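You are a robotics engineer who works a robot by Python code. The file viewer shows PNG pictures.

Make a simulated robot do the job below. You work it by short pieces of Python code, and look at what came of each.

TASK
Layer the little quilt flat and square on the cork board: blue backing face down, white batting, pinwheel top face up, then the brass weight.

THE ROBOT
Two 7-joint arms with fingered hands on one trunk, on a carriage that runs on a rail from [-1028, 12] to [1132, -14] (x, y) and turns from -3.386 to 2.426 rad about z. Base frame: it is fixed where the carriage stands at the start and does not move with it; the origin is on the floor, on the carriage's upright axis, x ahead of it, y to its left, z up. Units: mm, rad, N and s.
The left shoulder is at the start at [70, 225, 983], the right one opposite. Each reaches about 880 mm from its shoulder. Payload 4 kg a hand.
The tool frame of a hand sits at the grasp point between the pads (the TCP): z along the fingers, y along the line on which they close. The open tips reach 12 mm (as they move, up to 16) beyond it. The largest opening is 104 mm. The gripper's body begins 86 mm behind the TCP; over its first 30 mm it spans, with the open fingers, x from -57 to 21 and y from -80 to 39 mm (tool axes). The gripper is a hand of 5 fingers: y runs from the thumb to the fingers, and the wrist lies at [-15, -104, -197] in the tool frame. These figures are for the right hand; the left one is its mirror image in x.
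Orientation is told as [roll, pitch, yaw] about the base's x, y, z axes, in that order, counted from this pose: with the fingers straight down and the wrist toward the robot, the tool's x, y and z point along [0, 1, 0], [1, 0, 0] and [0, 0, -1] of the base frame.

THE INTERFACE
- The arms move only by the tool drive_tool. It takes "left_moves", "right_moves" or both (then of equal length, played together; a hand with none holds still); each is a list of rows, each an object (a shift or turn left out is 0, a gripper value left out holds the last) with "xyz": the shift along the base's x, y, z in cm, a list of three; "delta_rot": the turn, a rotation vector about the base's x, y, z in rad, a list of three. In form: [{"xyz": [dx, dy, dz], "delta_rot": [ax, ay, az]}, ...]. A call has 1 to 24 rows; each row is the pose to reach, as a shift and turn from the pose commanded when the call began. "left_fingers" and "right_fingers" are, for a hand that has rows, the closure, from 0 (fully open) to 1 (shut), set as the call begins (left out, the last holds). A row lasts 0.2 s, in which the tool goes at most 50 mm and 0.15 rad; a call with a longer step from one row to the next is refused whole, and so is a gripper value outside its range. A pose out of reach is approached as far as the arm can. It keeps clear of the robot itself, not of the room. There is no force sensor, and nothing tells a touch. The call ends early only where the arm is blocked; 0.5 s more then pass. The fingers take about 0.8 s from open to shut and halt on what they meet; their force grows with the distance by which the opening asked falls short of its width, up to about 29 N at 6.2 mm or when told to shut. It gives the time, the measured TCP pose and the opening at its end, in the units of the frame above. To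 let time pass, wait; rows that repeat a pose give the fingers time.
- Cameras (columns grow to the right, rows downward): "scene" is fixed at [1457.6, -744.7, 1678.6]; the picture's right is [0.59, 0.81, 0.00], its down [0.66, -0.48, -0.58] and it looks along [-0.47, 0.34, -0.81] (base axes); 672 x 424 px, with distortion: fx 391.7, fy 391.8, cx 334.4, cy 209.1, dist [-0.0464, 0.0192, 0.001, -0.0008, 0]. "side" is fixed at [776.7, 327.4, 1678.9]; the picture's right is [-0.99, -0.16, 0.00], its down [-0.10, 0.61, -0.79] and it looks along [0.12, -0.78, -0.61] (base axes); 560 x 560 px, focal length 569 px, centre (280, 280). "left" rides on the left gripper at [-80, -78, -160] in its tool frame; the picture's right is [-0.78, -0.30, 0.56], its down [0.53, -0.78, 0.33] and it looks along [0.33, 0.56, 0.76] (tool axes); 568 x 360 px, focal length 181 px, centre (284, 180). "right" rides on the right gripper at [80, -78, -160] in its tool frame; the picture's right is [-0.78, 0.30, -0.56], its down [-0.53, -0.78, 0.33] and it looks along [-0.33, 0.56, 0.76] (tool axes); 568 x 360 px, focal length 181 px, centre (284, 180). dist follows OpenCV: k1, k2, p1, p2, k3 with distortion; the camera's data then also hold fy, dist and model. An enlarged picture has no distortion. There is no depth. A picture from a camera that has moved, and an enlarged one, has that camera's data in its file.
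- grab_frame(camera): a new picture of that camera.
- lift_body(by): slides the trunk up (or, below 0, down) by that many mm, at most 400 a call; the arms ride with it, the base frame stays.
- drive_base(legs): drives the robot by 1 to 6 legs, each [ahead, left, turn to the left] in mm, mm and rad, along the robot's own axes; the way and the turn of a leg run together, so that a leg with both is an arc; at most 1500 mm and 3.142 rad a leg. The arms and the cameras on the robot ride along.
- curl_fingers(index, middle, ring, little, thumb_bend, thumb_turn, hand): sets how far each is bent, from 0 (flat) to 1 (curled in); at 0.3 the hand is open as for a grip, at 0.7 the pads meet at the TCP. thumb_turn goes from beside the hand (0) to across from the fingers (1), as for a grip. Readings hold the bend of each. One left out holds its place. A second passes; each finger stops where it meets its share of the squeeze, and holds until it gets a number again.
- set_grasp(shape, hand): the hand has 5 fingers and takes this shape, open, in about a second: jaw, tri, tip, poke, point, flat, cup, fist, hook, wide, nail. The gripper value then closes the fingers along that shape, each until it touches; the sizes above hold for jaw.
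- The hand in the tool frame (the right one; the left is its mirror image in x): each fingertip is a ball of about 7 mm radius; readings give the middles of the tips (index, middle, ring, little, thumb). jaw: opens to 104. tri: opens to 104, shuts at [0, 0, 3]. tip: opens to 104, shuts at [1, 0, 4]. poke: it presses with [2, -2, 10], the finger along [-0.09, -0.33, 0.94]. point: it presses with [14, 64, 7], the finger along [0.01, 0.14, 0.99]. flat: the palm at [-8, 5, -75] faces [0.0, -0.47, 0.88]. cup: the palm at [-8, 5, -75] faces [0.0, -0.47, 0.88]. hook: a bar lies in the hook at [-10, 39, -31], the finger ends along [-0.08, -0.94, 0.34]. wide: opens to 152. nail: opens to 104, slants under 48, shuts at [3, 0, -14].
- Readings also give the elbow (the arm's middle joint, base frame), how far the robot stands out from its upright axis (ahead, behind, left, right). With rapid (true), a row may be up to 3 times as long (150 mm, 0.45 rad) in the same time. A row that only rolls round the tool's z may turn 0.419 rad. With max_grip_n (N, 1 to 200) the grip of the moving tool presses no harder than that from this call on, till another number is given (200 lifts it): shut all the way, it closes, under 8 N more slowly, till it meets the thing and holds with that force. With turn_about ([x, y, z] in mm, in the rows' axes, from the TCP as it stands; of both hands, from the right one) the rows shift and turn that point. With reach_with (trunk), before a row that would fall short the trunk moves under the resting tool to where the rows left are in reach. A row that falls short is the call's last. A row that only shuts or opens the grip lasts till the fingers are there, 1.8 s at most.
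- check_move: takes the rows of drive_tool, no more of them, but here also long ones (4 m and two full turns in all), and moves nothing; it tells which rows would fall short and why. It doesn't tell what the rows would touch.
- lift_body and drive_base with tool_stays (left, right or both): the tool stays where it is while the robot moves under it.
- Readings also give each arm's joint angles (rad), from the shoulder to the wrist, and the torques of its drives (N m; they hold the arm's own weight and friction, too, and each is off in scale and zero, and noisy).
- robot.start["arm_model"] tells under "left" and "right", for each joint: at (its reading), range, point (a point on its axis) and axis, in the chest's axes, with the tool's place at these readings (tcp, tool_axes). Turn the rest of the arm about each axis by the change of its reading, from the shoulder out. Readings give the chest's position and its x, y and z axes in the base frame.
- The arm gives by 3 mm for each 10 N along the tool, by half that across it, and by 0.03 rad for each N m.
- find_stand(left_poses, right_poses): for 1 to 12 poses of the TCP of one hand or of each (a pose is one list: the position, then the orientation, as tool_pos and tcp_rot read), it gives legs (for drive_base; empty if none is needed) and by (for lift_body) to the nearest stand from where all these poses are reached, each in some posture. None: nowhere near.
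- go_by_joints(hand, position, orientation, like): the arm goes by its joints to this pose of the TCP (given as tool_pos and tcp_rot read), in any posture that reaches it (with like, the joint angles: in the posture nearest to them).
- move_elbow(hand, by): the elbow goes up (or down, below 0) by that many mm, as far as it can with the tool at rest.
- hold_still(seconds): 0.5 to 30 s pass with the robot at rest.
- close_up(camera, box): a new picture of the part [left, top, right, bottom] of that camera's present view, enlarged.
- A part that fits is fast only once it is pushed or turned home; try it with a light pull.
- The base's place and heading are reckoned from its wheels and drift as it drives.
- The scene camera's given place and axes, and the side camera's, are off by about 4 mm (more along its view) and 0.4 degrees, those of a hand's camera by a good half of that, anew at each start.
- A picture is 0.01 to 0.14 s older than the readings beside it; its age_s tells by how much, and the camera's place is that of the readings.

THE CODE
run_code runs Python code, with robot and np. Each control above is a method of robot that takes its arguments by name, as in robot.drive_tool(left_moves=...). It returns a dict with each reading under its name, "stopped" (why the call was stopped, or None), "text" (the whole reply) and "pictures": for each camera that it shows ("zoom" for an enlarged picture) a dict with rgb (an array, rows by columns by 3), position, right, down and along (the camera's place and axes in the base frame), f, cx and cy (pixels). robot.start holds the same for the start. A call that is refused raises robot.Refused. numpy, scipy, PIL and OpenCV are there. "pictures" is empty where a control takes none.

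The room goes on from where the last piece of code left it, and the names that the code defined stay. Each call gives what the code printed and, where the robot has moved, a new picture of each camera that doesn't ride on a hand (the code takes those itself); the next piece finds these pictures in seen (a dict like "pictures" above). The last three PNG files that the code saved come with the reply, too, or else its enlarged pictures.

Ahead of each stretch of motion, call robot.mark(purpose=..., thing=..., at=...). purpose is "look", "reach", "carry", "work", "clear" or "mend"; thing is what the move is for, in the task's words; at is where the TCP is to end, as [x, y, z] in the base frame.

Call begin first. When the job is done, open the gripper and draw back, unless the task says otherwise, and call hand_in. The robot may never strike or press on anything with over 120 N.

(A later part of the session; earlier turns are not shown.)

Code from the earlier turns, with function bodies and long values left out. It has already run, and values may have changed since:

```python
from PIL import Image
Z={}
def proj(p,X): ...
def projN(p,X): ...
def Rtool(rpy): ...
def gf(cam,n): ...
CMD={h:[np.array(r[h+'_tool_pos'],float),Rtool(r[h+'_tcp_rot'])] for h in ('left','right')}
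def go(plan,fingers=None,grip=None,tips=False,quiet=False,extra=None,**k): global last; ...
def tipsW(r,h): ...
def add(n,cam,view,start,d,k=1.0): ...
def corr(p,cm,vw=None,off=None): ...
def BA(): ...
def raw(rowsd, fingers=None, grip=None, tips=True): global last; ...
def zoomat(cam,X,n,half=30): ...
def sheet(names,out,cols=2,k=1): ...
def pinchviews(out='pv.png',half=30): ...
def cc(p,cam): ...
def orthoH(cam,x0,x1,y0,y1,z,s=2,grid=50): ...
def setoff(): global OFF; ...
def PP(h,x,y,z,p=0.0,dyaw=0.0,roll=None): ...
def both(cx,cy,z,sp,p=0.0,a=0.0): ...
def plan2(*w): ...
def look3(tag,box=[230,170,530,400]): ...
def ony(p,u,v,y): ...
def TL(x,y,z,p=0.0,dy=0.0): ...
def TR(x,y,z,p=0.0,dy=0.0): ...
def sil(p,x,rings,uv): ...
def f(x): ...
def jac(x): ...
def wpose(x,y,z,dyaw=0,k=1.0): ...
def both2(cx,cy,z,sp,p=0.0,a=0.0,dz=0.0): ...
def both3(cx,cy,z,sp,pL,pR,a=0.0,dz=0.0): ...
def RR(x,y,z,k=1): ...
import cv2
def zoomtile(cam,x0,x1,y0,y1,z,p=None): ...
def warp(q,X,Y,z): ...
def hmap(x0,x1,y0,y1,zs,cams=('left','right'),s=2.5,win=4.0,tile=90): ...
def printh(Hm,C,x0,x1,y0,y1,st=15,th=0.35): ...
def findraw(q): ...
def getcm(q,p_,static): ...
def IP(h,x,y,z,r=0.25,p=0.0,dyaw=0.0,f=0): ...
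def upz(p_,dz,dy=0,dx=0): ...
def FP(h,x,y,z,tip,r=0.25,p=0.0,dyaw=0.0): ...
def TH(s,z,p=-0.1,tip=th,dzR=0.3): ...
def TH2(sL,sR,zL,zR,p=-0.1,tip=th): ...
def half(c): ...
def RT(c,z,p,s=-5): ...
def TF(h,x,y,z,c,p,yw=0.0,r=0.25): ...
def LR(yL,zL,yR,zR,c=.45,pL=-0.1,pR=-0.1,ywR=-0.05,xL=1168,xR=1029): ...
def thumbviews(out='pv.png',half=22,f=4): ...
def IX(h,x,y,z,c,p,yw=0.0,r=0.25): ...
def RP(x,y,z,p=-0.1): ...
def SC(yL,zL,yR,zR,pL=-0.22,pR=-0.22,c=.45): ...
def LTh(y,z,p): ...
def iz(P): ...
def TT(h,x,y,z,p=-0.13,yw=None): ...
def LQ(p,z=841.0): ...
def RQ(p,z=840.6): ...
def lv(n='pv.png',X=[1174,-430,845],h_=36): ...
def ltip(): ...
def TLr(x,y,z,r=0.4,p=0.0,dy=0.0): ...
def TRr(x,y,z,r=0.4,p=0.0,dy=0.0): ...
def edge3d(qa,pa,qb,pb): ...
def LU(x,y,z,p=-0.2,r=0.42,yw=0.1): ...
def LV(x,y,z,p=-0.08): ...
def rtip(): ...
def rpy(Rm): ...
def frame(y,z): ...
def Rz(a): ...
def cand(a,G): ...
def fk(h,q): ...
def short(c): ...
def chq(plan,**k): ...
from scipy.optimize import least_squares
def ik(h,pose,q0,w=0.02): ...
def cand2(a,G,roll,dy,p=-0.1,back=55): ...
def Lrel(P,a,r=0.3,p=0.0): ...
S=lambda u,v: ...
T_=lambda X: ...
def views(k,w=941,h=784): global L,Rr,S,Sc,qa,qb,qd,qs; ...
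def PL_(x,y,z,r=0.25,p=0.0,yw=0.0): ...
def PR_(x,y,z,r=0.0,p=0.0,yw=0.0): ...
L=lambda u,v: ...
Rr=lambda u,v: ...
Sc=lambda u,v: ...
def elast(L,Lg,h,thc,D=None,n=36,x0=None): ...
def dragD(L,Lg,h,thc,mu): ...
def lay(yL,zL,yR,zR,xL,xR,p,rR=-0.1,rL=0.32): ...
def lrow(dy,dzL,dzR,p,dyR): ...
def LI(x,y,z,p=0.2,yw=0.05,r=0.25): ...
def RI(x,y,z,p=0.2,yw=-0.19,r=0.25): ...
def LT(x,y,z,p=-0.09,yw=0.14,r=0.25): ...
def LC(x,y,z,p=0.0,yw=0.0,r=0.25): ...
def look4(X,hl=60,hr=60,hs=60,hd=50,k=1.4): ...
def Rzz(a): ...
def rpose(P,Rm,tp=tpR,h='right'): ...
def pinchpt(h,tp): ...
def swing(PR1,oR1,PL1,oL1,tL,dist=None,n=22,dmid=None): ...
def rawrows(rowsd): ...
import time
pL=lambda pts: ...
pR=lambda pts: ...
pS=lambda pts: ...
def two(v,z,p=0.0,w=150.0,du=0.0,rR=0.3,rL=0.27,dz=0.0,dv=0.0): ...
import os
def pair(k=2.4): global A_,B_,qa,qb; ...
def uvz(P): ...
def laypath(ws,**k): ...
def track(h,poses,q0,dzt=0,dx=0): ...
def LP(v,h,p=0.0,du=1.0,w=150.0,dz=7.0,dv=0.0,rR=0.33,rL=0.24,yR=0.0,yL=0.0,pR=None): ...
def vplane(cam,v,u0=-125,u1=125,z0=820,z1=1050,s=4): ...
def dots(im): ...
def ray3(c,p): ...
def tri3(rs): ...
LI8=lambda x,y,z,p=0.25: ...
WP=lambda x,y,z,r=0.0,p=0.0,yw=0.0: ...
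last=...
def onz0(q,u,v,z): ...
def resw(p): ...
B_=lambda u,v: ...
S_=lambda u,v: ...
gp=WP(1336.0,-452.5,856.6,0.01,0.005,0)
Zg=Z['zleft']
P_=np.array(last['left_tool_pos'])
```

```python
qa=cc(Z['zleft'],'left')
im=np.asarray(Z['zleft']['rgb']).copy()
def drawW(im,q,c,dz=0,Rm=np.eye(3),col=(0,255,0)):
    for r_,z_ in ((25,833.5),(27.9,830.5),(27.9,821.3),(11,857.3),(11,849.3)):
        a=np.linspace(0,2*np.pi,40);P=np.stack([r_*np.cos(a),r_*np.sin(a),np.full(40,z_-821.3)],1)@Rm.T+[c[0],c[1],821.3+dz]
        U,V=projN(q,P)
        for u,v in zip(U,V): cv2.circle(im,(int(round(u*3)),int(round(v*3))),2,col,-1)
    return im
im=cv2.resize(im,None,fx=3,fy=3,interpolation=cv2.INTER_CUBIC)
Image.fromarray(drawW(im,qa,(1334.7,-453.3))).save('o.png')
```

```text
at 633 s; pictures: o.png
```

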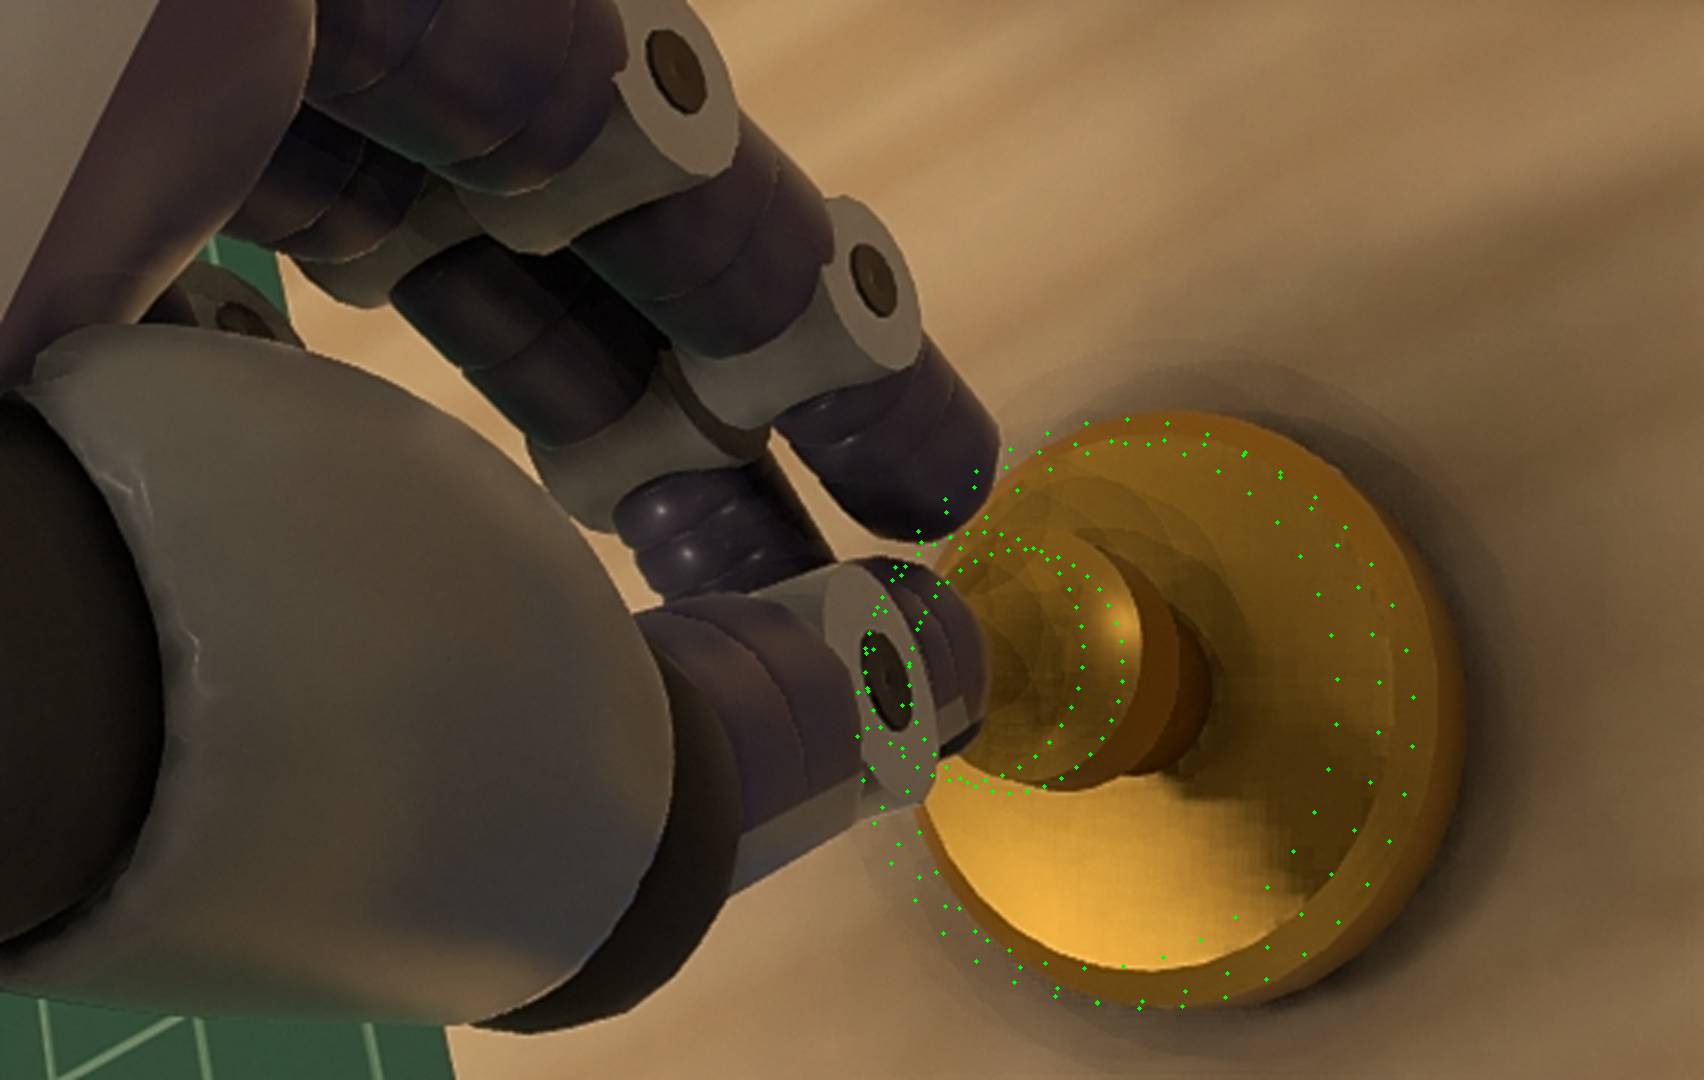

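```python
pts={(25,833.5):[(1393,680),(1320,895),(1150,970),(1000,905),(1170,434),(1320,510)],(27.9,830.5):[(1437,690),(1350,925),(1170,1007),(1000,935),(1170,410),(1340,478)],(27.9,821.3):[(1467,700),(1425,865)],(11,857.3):[(1141,650),(1115,735),(1030,783),(1100,548)]}
def resw2(c): return [np.hypot(*(onz0(qa,u/3,v/3,z_)[:2]-c))-r_ for (r_,z_),ps in pts.items() for u,v in ps]
s=least_squares(resw2,[1331,-455]);print(s.x.round(1),np.std(s.fun).round(2));Wc=s.x
robot.mark(purpose='mend',thing='brass weight',at=[float(Wc[0]),float(Wc[1]),847])
cur=list(CMD['left'][0])+rpy(CMD['left'][1])
gp=WP(Wc[0]+0.8,Wc[1]+1.2,847.6,0.01,0.0,0)
r=raw({'left':[cur,WP(Wc[0]+0.6,Wc[1]+1,887,0.01,0,0),WP(Wc[0]+0.8,Wc[1]+1.2,882,0.01,0,0),WP(Wc[0]+0.8,Wc[1]+1.2,874,0.01,0,0)]},fingers={'left':0.58},tips=False);ltip()
if last['left_gripper_width']>35:
    r=go({'left':[gp]},step=9,tips=True)
    zoomat('left',[Wc[0],Wc[1],842],'zleft',40)
```

```text
[1329.7 -451.2] 0.31
left [1330.8 -449.6  873.3] [-0.012, 0.001, -1.57] dev [ 0.3  0.4 -0.7] w 42.9 q [ 1.87  1.27 -2.08  2.31  0.89 -1.    1.17]
right [ 913.7 -432.7  965.9] [0.226, 0.121, -1.6] dev [-1.3  0.3 -2.1] w 23.1 q [ 2.02  1.04 -1.85  2.47 -1.88  1.27 -1.43]
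chest [1025.3, -12.2, 1117.6] t 635.3
index [1321.8 -478.   869.7] thumb [1330.3 -420.   870.5] [-9.0, 28.4, 3.7] [-0.4, -29.6, 2.8] [0.53, 0.53, 0.95, 0.96, 0.53, 1.0]
left [1331.  -448.3  846.6] [-0.008, -0.002, -1.57] dev [ 0.5  1.7 -1. ] w 42.9 q [ 1.8   1.26 -2.1   2.3   0.78 -0.97  1.23]
   tool [[-9.0, 28.4, 3.7], [9.2, 29.0, 4.3], [25.2, -6.6, -55.1], [36.5, -8.2, -61.6], [-0.4, -29.6, 2.8]] bend [0.53, 0.53, 0.95, 0.96, 0.53, 1.0]
   index [1322.  -476.7  843. ] thumb [1330.6 -418.7  843.7] others z [842.3 901.5 907.9] tau [ 7.88 -5.76  8.59 -0.1  -0.62  0.69 -0.25]
right [ 913.8 -432.8  965.8] [0.226, 0.121, -1.6] dev [-1.2  0.2 -2.2] w 23.1 q [ 2.02  1.04 -1.85  2.47 -1.88  1.27 -1.43]
   tool [[-0.3, 17.1, 3.7], [-8.7, -3.9, -47.0], [-24.2, -6.8, -56.6], [-36.1, -8.5, -62.2], [-0.4, -19.4, 2.8]] bend [0.62, 0.93, 0.95, 0.96, 0.61, 1.0]
   index [ 913.9 -449.3  960.1] thumb [ 914.6 -413.2  965.3] others z [1009.8 1016.  1019. ] tau [ 8.24 -3.26  4.96 -1.95 -0.66 -0.05  0.02]
chest [1025.4, -12.3, 1117.6] t 636.7
at 637 s; pictures: scene, side, zleft.png
```

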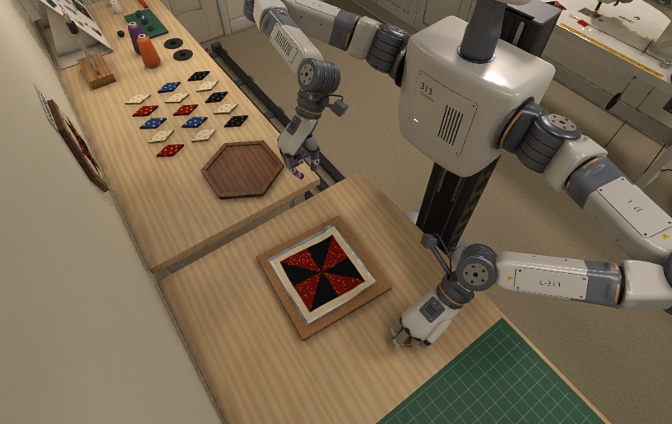

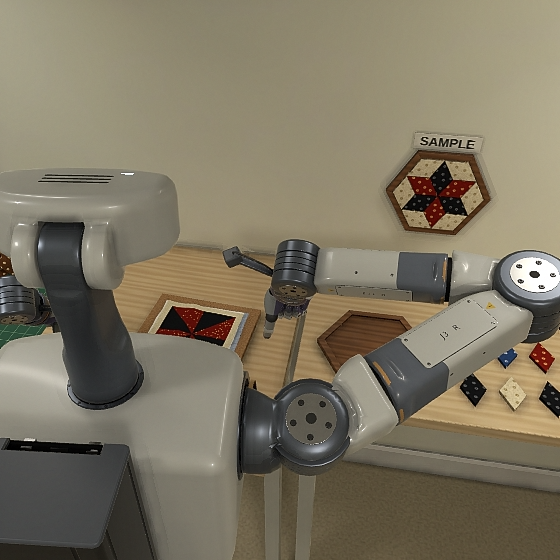

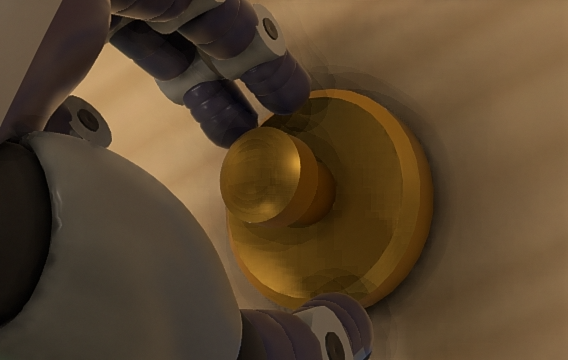

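```python
qa=cc(Z['zleft'],'left');im=cv2.resize(np.asarray(Z['zleft']['rgb']),None,fx=3,fy=3,interpolation=cv2.INTER_CUBIC)
im=(255*(im/255.)**0.7).astype(np.uint8)
drawW(im,qa,Wc)
R_=Rtool(last['left_tcp_rot']);P_=np.array(last['left_tool_pos'])
for i in (0,1,4):
    X=P_+R_@last['left_fingertips'][i];u,v=proj(qa,X);rad=6.3*qa['f']/((X-np.array(qa['position']))@np.array(qa['along']))
    cv2.circle(im,(int(u*3),int(v*3)),int(rad*3),(255,0,255),1)
Image.fromarray(im).save('o.png')
```

```text
at 637 s; pictures: o.png
```

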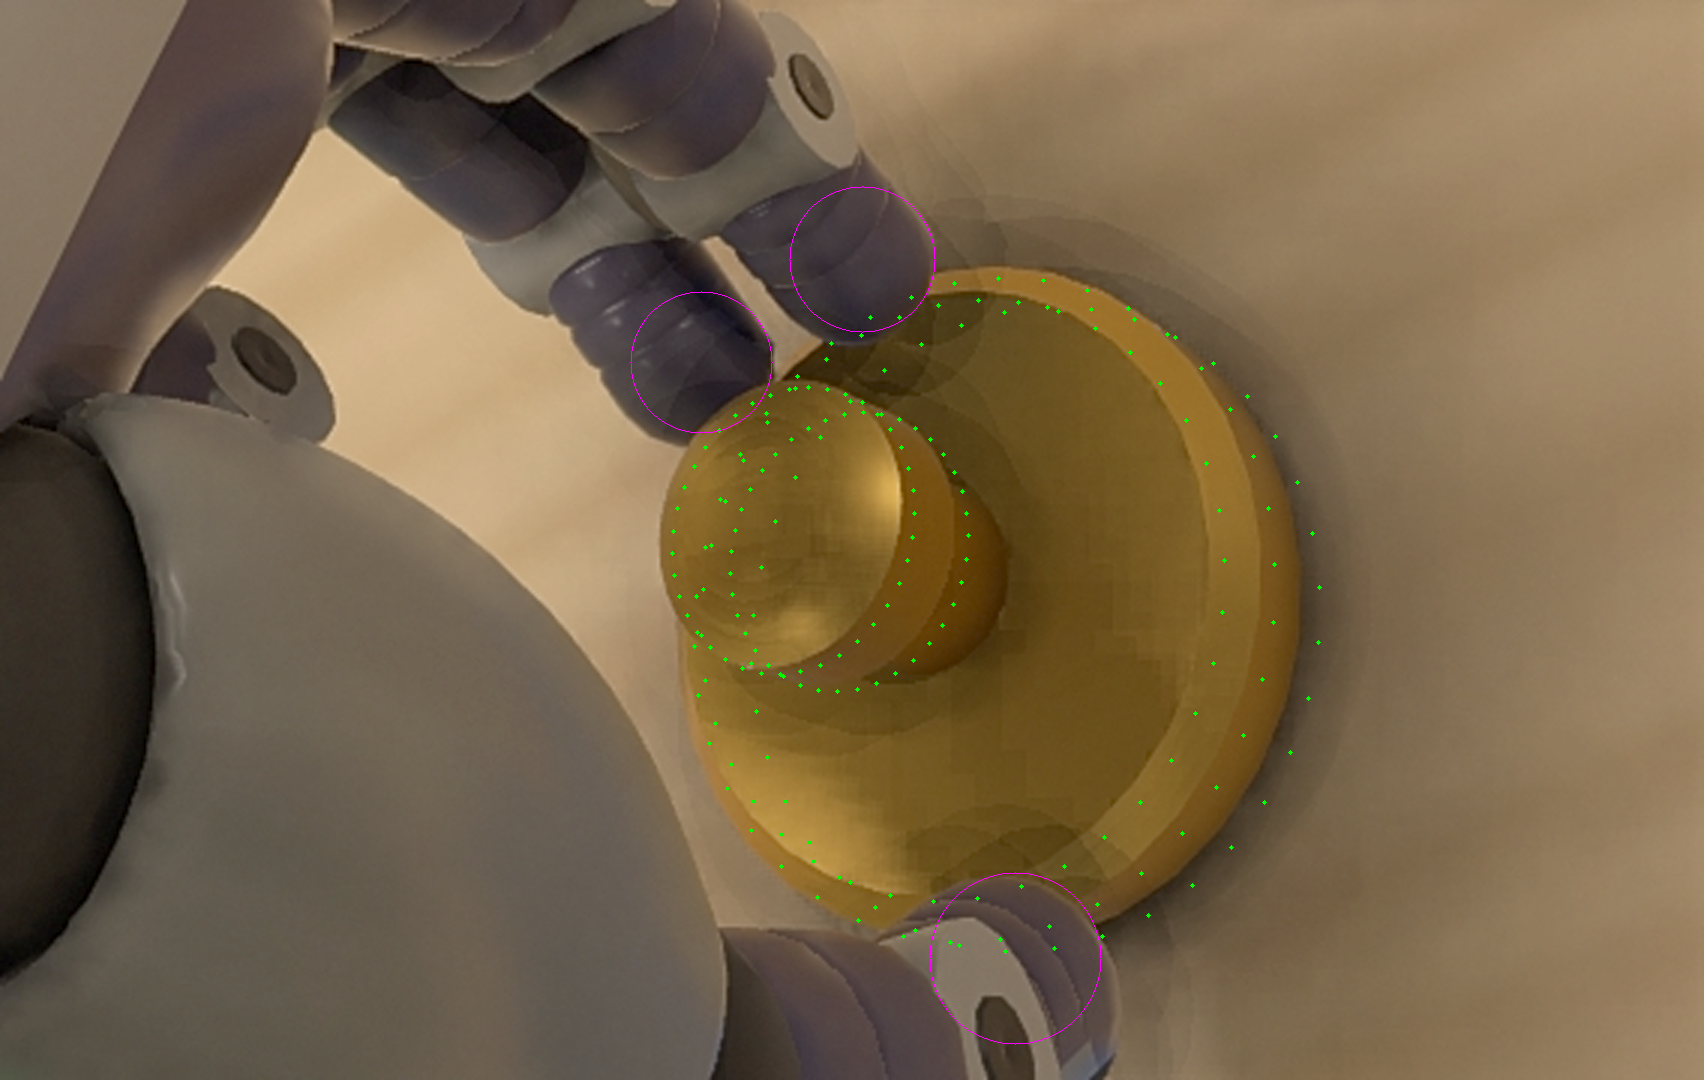

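```python
gp=list(CMD['left'][0]+[-0.7,-2.6,0.2])+rpy(CMD['left'][1])
r=raw({'left':[gp]*6},fingers={'left':1.0},grip=15,tips=True)
zoomat('left',[Wc[0],Wc[1],842],'zleft',40)
qa=cc(Z['zleft'],'left');im=cv2.resize(np.asarray(Z['zleft']['rgb']),None,fx=3,fy=3,interpolation=cv2.INTER_CUBIC)
Image.fromarray(drawW((255*(im/255.)**0.7).astype(np.uint8),qa,(1330.3,-452.2))).save('o.png');os.remove('zleft.png')
```

```text
left [1330.3 -451.4  845.5] [-0.008, 0.0, -1.57] dev [ 0.5  1.2 -2.3] w 10.5 q [ 1.79  1.25 -2.1   2.29  0.79 -0.97  1.23]
   tool [[-8.7, 11.0, 4.1], [9.0, 11.1, 2.9], [24.5, -7.0, -57.4], [35.9, -8.4, -64.1], [-0.5, -11.7, 2.1]] bend [0.66, 0.68, 0.97, 0.98, 0.66, 1.0]
   index [1321.6 -462.4  841.5] thumb [1329.8 -439.7  843.4] others z [842.5 902.7 909.3] tau [ 8.7  -5.28  9.08  0.38 -0.86  0.74 -0.16]
right [ 913.9 -433.   965.8] [0.226, 0.121, -1.6] dev [-1.1  0.  -2.2] w 23.1 q [ 2.03  1.04 -1.85  2.47 -1.88  1.27 -1.43]
   tool [[-0.3, 17.1, 3.7], [-8.7, -3.9, -47.0], [-24.2, -6.8, -56.6], [-36.1, -8.5, -62.2], [-0.4, -19.4, 2.8]] bend [0.62, 0.93, 0.95, 0.96, 0.61, 1.0]
   index [ 914.  -449.5  960.1] thumb [ 914.7 -413.4  965.3] others z [1009.8 1016.  1019. ] tau [ 8.48 -3.35  4.96 -2.13 -0.66 -0.03  0.  ]
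chest [1025.6, -12.5, 1117.6] t 638.4
at 638 s; pictures: scene, side, o.png
```

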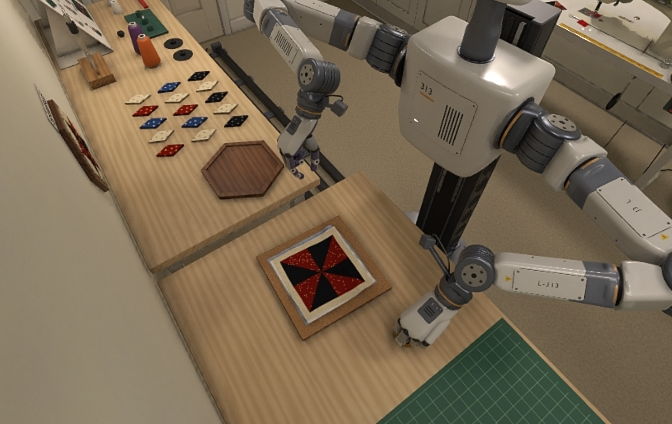

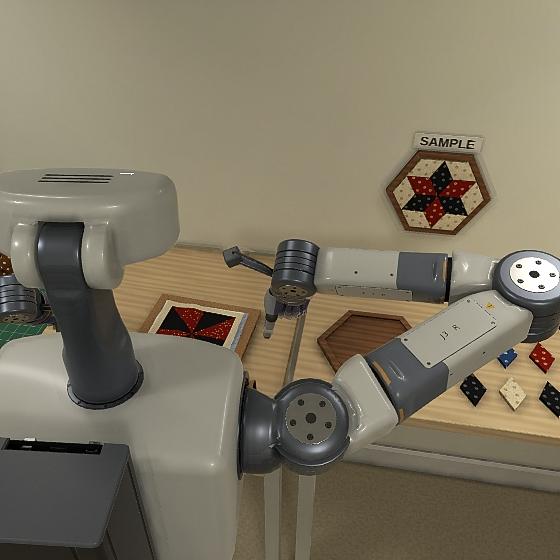

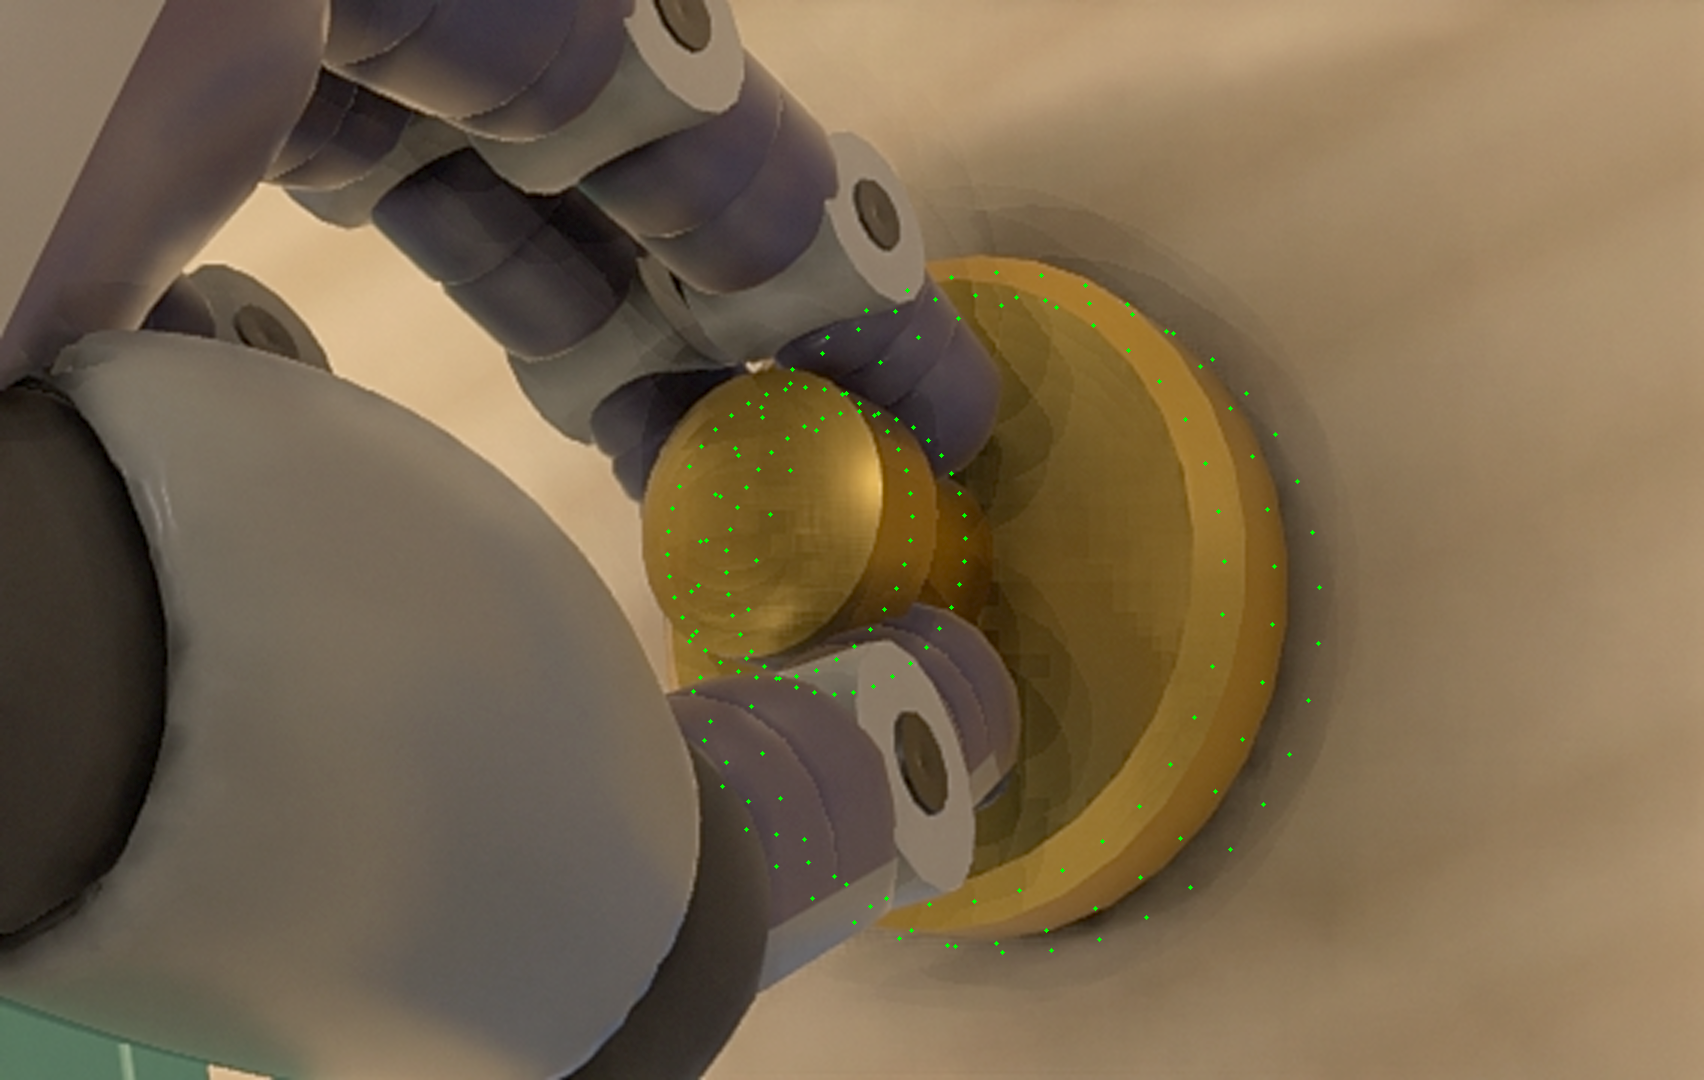

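```python
Zg=Z['zleft'];Pg=np.array(last['left_tool_pos'])
robot.mark(purpose='carry',thing='brass weight',at=[1100,-521,863])
r=go({'left':[list(np.array(gp[:3])+[0,0,10])+gp[3:]]},step=4,tips=True)
P_=np.array(last['left_tool_pos'])
zoomat('left',np.array([Wc[0],Wc[1],842])+P_-Pg,'zleft',40)
qa=cc(Z['zleft'],'left');im=cv2.resize(np.asarray(Z['zleft']['rgb']),None,fx=3,fy=3,interpolation=cv2.INTER_CUBIC)
Image.fromarray(drawW((255*(im/255.)**0.7).astype(np.uint8),qa,np.array([1331.5,-454])+(P_-Pg)[:2],dz=(P_-Pg)[2])).save('o.png');os.remove('zleft.png')
```

```text
left [1330.1 -453.9  857.5] [-0.01, -0.002, -1.57] dev [ 0.3 -1.3 -0.3] w 8.4 q [ 1.82  1.25 -2.08  2.29  0.83 -0.99  1.2 ]
   tool [[-8.7, 11.0, 4.1], [9.4, 9.4, 4.0], [24.5, -4.2, -65.3], [37.0, -5.3, -69.0], [-0.2, -12.0, 3.4]] bend [0.66, 0.68, 1.0, 1.0, 0.66, 1.0]
   index [1321.4 -464.9  853.5] thumb [1329.9 -441.9  854.1] others z [853.4 922.5 926.1] tau [ 8.82 -5.67  9.32  0.21 -0.92  0.87 -0.18]
right [ 913.9 -433.   965.8] [0.226, 0.121, -1.6] dev [-1.1  0.  -2.2] w 23.1 q [ 2.02  1.04 -1.85  2.47 -1.88  1.27 -1.43]
   tool [[-0.3, 17.1, 3.7], [-8.7, -3.9, -47.0], [-24.2, -6.8, -56.6], [-36.1, -8.5, -62.2], [-0.4, -19.4, 2.8]] bend [0.62, 0.93, 0.95, 0.96, 0.61, 1.0]
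   index [ 914.  -449.5  960.1] thumb [ 914.7 -413.4  965.3] others z [1009.8 1016.  1019. ] tau [ 8.36 -3.33  4.85 -1.86 -0.63 -0.05 -0.04]
chest [1025.6, -12.5, 1117.6] t 639.8
at 640 s; pictures: scene, side, o.png
```

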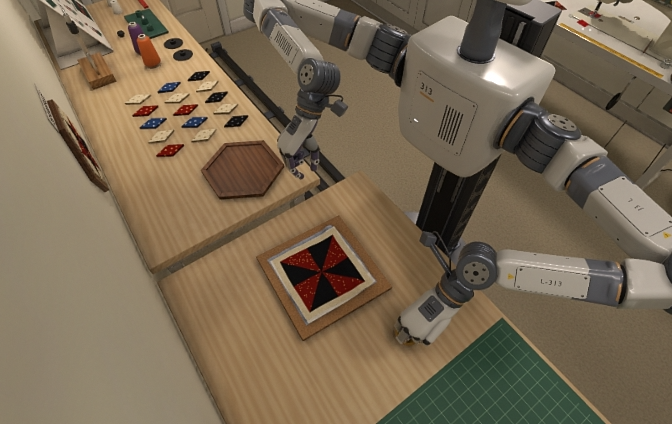

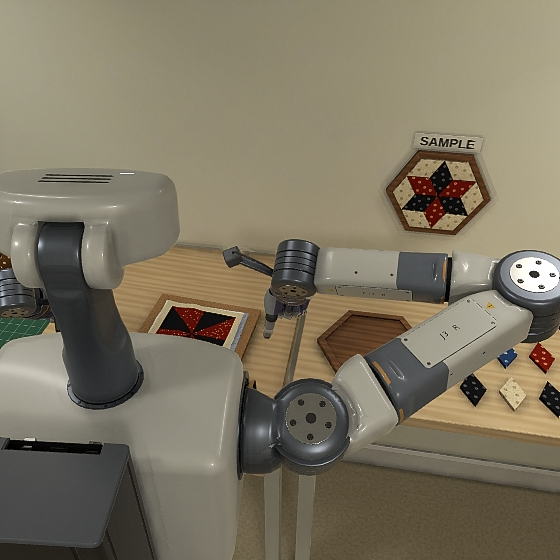

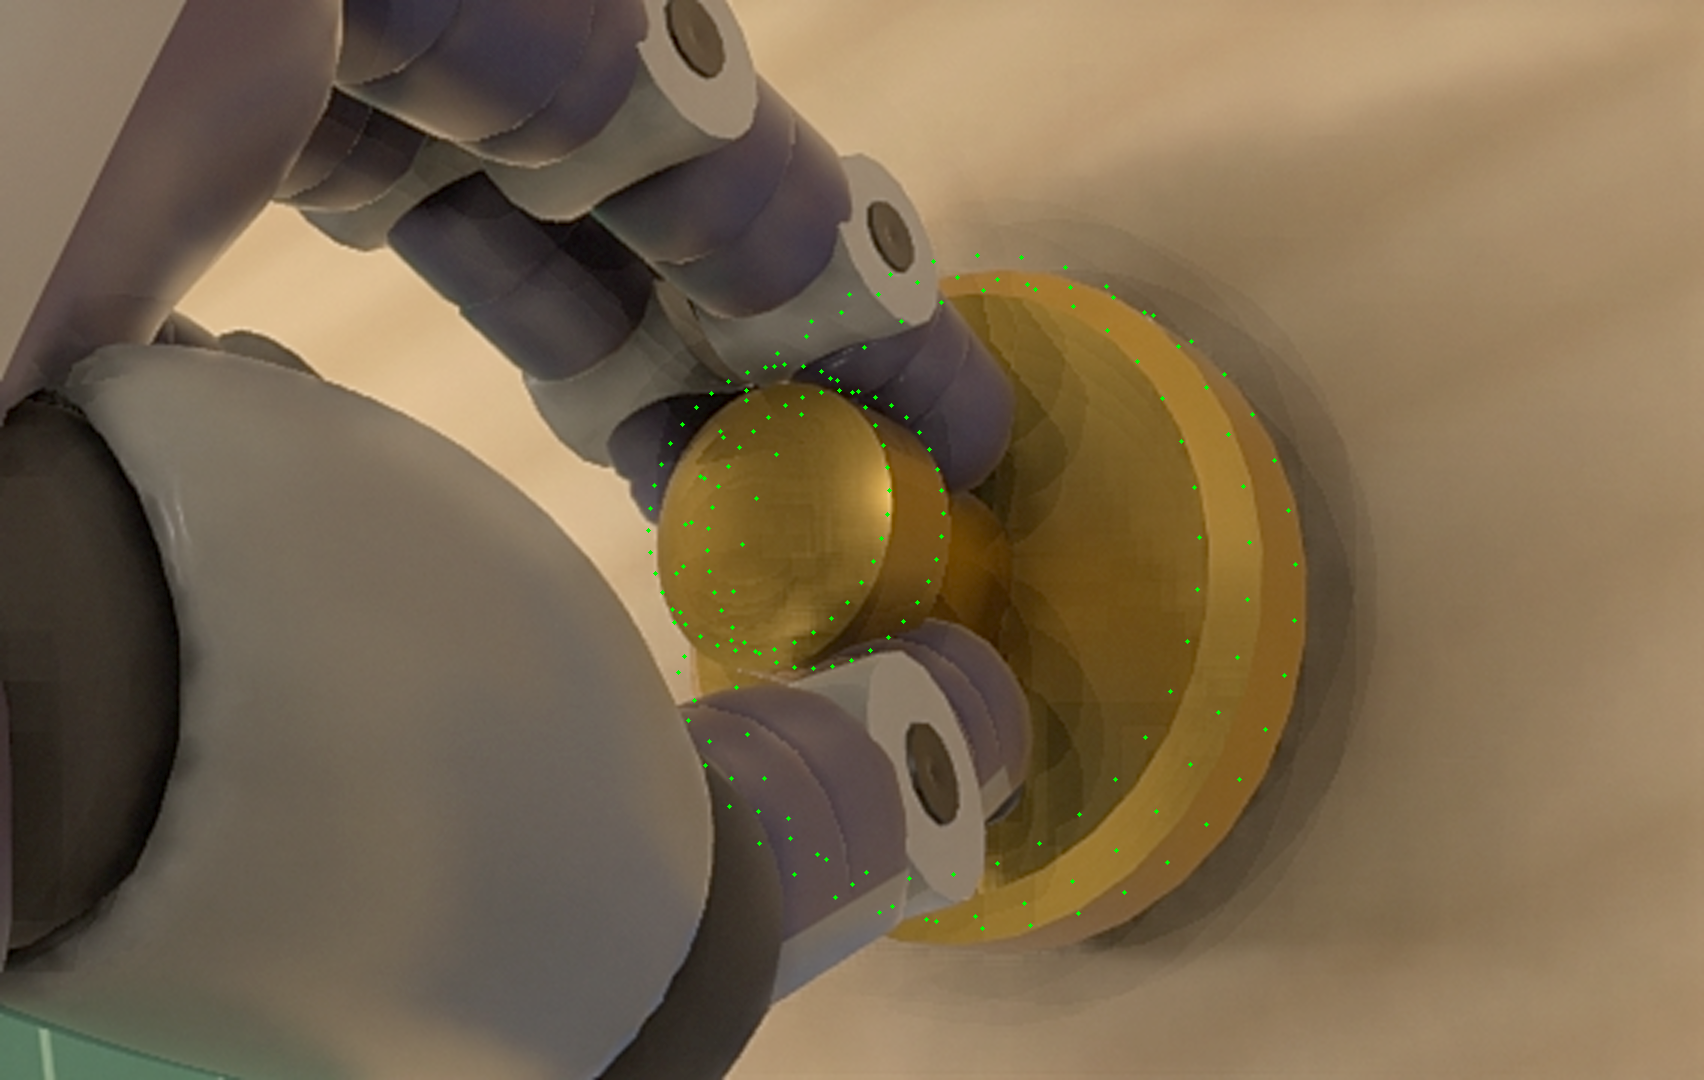

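```python
W2=lambda x,y,z:WP(x,y,z,0.01,0,0)
pl={'left':[W2(1322,-456,882),W2(1250,-478,896),W2(1130,-513,894),W2(1101,-521,882),W2(1100,-521.2,872)]}
t=chq(pl,step=20);print(t)
if t.startswith('every'):
    r=go(pl,step=20,tips=True)
    P_=np.array(last['left_tool_pos'])
    zoomat('left',P_-[0,0,15],'zleft',55);zoomat('right',P_-[0,0,15],'zright',28)
    sheet(['zleft','zright'],'v.png',cols=1,k=2.2);os.remove('zleft.png');os.remove('zright.png')
```

```text
every row is in reach
left [1099.6 -521.9  872.1] [-0.008, 0.0, -1.57] dev [-0.4 -0.7  0.1] w 8.3 q [ 1.75  0.45 -1.91  2.02  0.92 -1.24  1.66]
   tool [[-10.6, 11.5, 4.2], [9.4, 9.4, 4.0], [24.5, -4.2, -65.3], [37.0, -5.3, -69.0], [-0.2, -12.0, 3.4]] bend [0.67, 0.68, 1.0, 1.0, 0.66, 1.0]
   index [1089.  -533.4  868. ] thumb [1099.4 -509.9  868.7] others z [868.  937.2 940.8] tau [14.47 -3.21  9.75 -0.86 -1.17  0.33 -0.13]
right [ 913.7 -433.2  965.7] [0.226, 0.121, -1.6] dev [-1.3 -0.2 -2.3] w 23.1 q [ 2.03  1.04 -1.85  2.47 -1.87  1.27 -1.44]
   tool [[-0.3, 17.1, 3.7], [-8.7, -3.9, -47.0], [-24.2, -6.8, -56.6], [-36.1, -8.5, -62.2], [-0.4, -19.4, 2.8]] bend [0.62, 0.93, 0.95, 0.96, 0.61, 1.0]
   index [ 913.8 -449.7  960. ] thumb [ 914.5 -413.6  965.2] others z [1009.7 1015.9 1018.9] tau [ 7.89 -2.9   4.95 -1.99 -0.68 -0.07 -0.01]
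chest [1024.3, -13.6, 1116.9] t 643.7
at 644 s; pictures: scene, side, v.png
```

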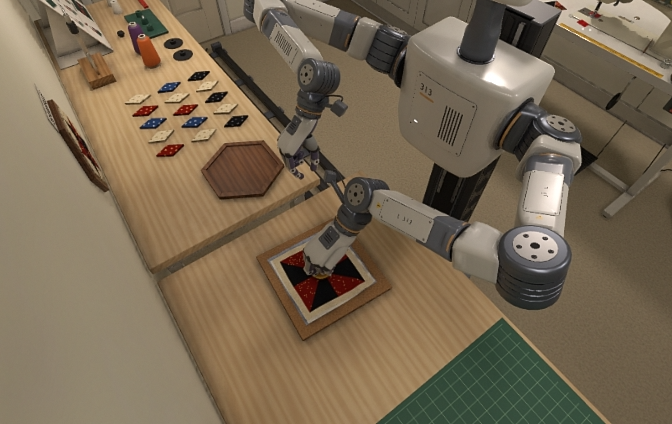

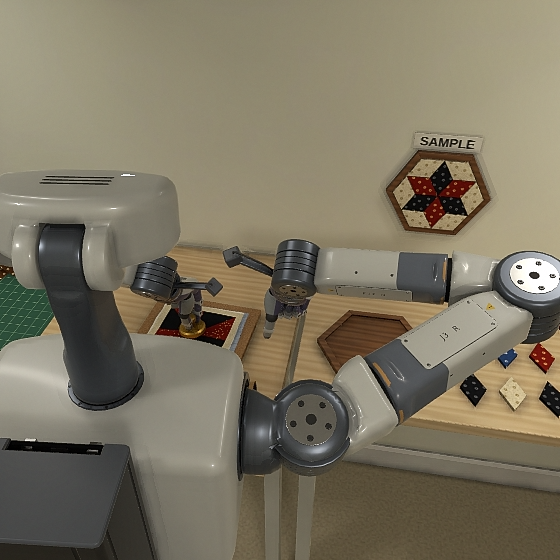

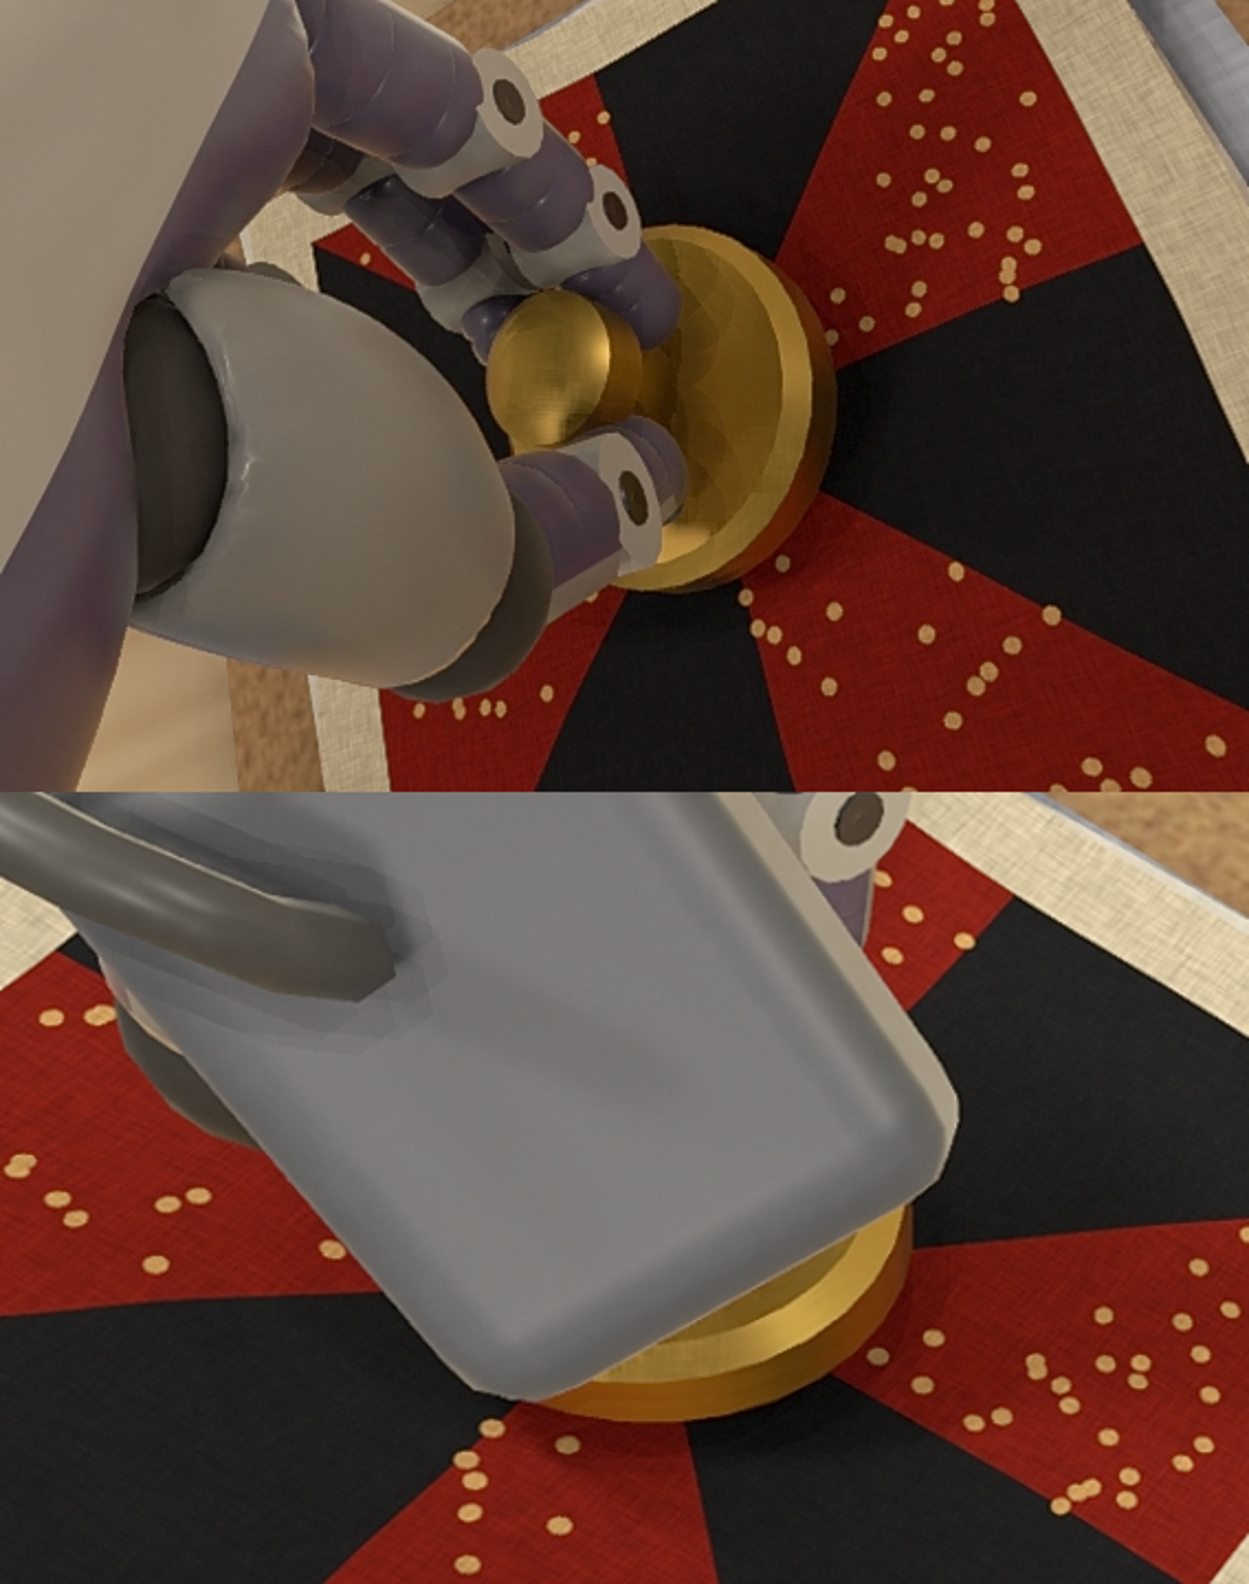

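```python
r=raw({'left':[W2(1100.2,-521,z) for z in (869,866,863.5,861.5,860,860)]},tips=True)
P_=np.array(last['left_tool_pos'])
zoomat('left',P_-[0,0,15],'zleft',55);zoomat('side',P_-[0,0,15],'zside',22)
sheet(['zleft','zside'],'v.png',cols=2,k=1.6);os.remove('zleft.png');os.remove('zside.png')
```

```text
left [1099.4 -521.   861.6] [-0.008, -0.003, -1.57] dev [-0.8  0.   1.6] w 8.4 q [ 1.72  0.45 -1.92  2.01  0.89 -1.24  1.67]
   tool [[-10.6, 11.5, 4.2], [9.6, 9.3, 3.3], [24.5, -4.2, -65.3], [37.0, -5.3, -69.0], [-0.2, -12.0, 3.4]] bend [0.67, 0.68, 1.0, 1.0, 0.66, 1.0]
   index [1088.8 -532.5  857.5] thumb [1099.2 -509.   858.2] others z [858.3 926.7 930.3] tau [13.45 -2.8   8.63 -0.61 -0.8   0.35 -0.15]
right [ 913.7 -432.8  965.9] [0.226, 0.121, -1.6] dev [-1.3  0.2 -2.1] w 23.1 q [ 2.03  1.04 -1.85  2.47 -1.87  1.27 -1.44]
   tool [[-0.3, 17.1, 3.7], [-8.7, -3.9, -47.0], [-24.2, -6.8, -56.6], [-36.1, -8.5, -62.2], [-0.4, -19.4, 2.8]] bend [0.62, 0.93, 0.95, 0.96, 0.61, 1.0]
   index [ 913.8 -449.3  960.2] thumb [ 914.5 -413.2  965.4] others z [1009.9 1016.1 1019.1] tau [ 8.01 -3.67  4.98 -1.9  -0.67 -0.05  0.02]
chest [1024.3, -13.1, 1117.0] t 644.9
at 645 s; pictures: scene, side, v.png
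```

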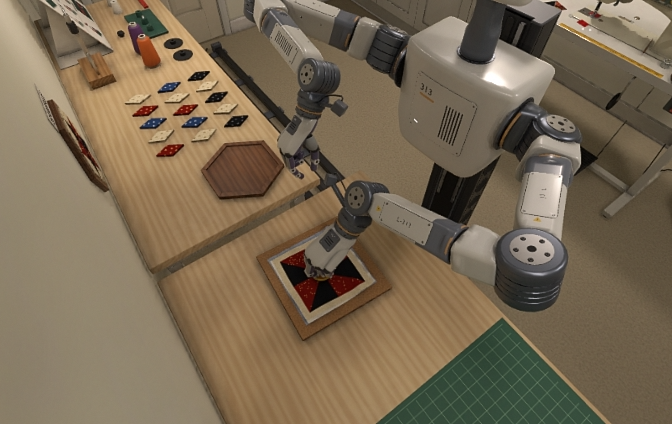

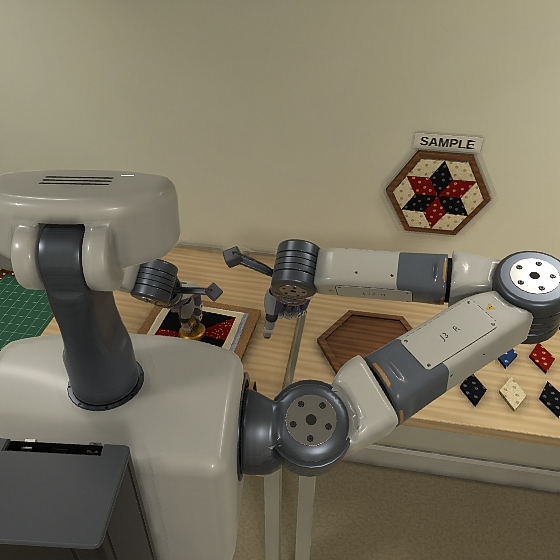

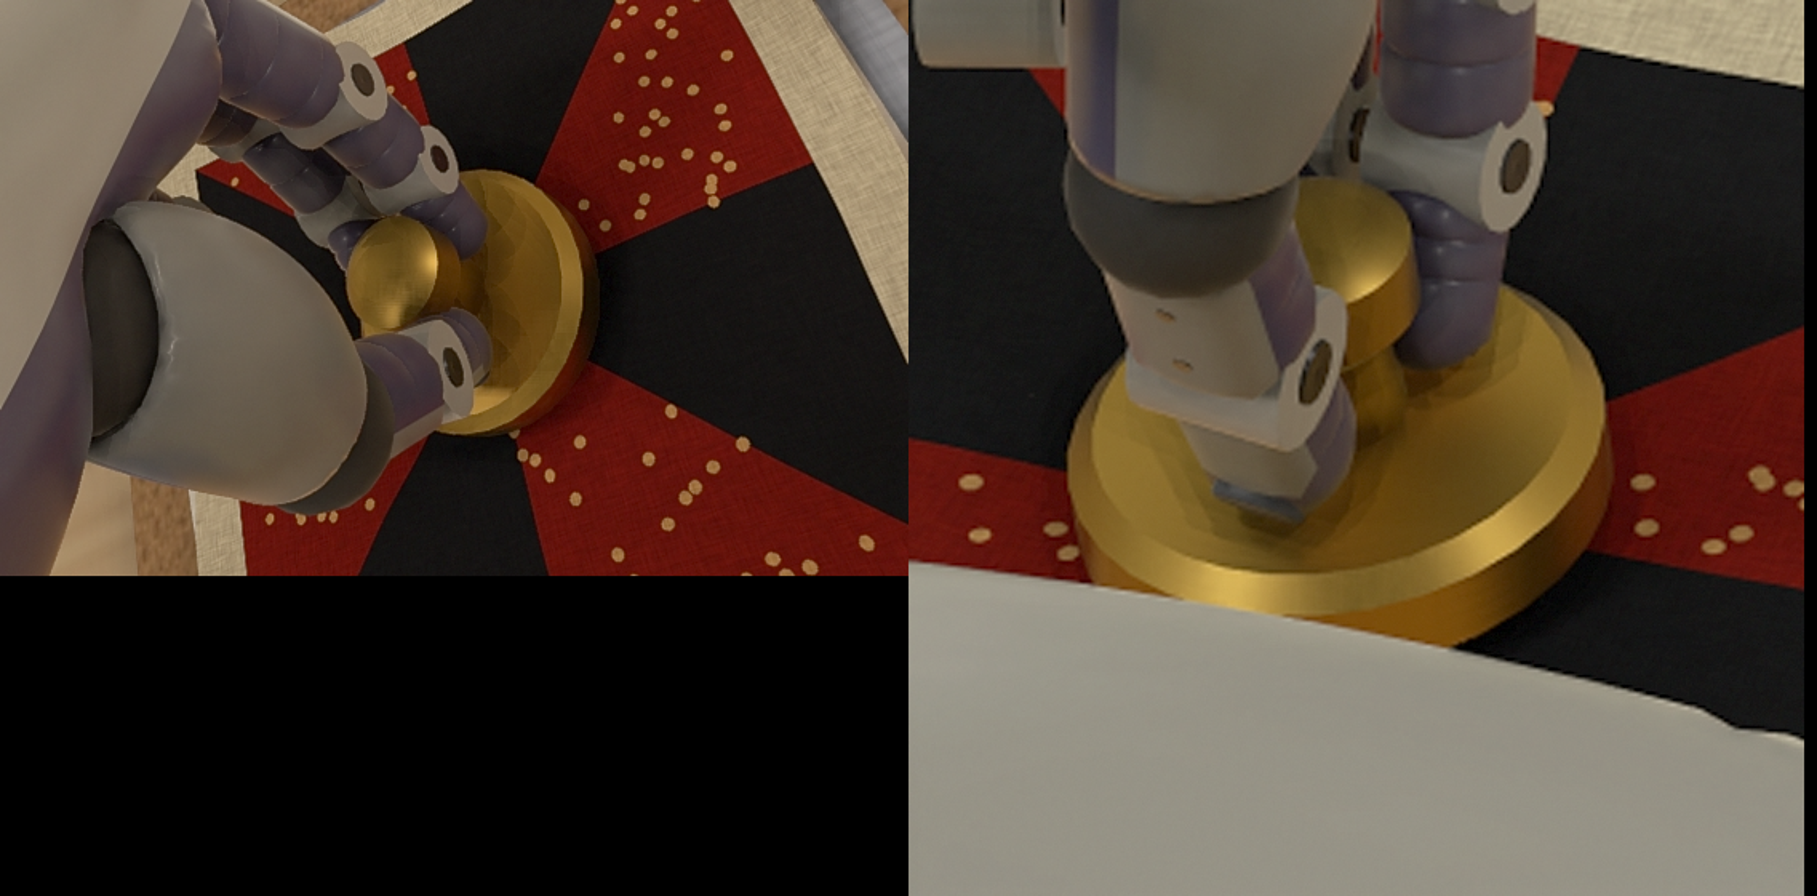

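```python
robot.mark(purpose='clear',thing='brass weight',at=[1300,-420,985])
r=raw({'left':[W2(1100.2,-521,860.5)]*2},fingers={'left':0.55},tips=False);ltip()
if last['left_gripper_width']>35:
    r=go({'left':[W2(1100.2,-521,878),W2(1104,-519,905)]},step=14,quiet=True)
    pl={'left':[WP(1190,-480,950,0.1,0.03,0),WP(1320,-420,985,0.2,0.06,0)],'right':[TRr(905,-428,977,0.22,0.12,-0.15),TRr(890,-420,990,0.22,0.12,-0.15)]}
    t=chq(pl,step=35);print(t)
    if t.startswith('every'):
        r=go(pl,step=35,fingers={'left':0.0,'right':0.0})
time.sleep(2.6)
sheet([orthoH('scene',960,1240,-665,-380,838,4.2,10)],'o.png',cols=1)
look4([1100,-520,845],hl=75,hr=75,hs=55,hd=62)
```

```text
left [1100.3 -519.6  859.4] [-0.008, -0.002, -1.57] dev [ 0.1  1.4 -1.1] w 47.2 q [ 1.72  0.45 -1.92  2.01  0.89 -1.24  1.67]
right [ 913.8 -432.8  965.8] [0.226, 0.121, -1.6] dev [-1.2  0.2 -2.2] w 23.1 q [ 2.03  1.04 -1.85  2.47 -1.87  1.27 -1.44]
chest [1024.4, -13.1, 1116.9] t 646.6
index [1092.5 -549.7  855.5] thumb [1100.3 -487.5  856.3] [-7.8, 30.1, 4.0] [0.0, -32.1, 3.0] [0.52, 0.52, 0.95, 0.96, 0.5, 1.0]
every row is in reach
left [1318.8 -419.5  984.7] [-0.202, 0.062, -1.576] dev [-1.2  0.5 -0.3] w 96.5 q [ 2.02  1.4  -1.81  2.33  1.43 -1.14  0.95]
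right [ 891.3 -419.6  989.4] [0.226, 0.121, -1.6] dev [ 1.3  0.4 -0.6] w 91.2 q [ 2.09  1.15 -1.81  2.5  -1.78  1.31 -1.53]
chest [1024.9, -11.6, 1118.5] t 650.5
[(360, 568, 3), (360, 568, 3), (422, 672, 3), (560, 560, 3)]
at 658 s; pictures: scene, side, o.png, v.png
```

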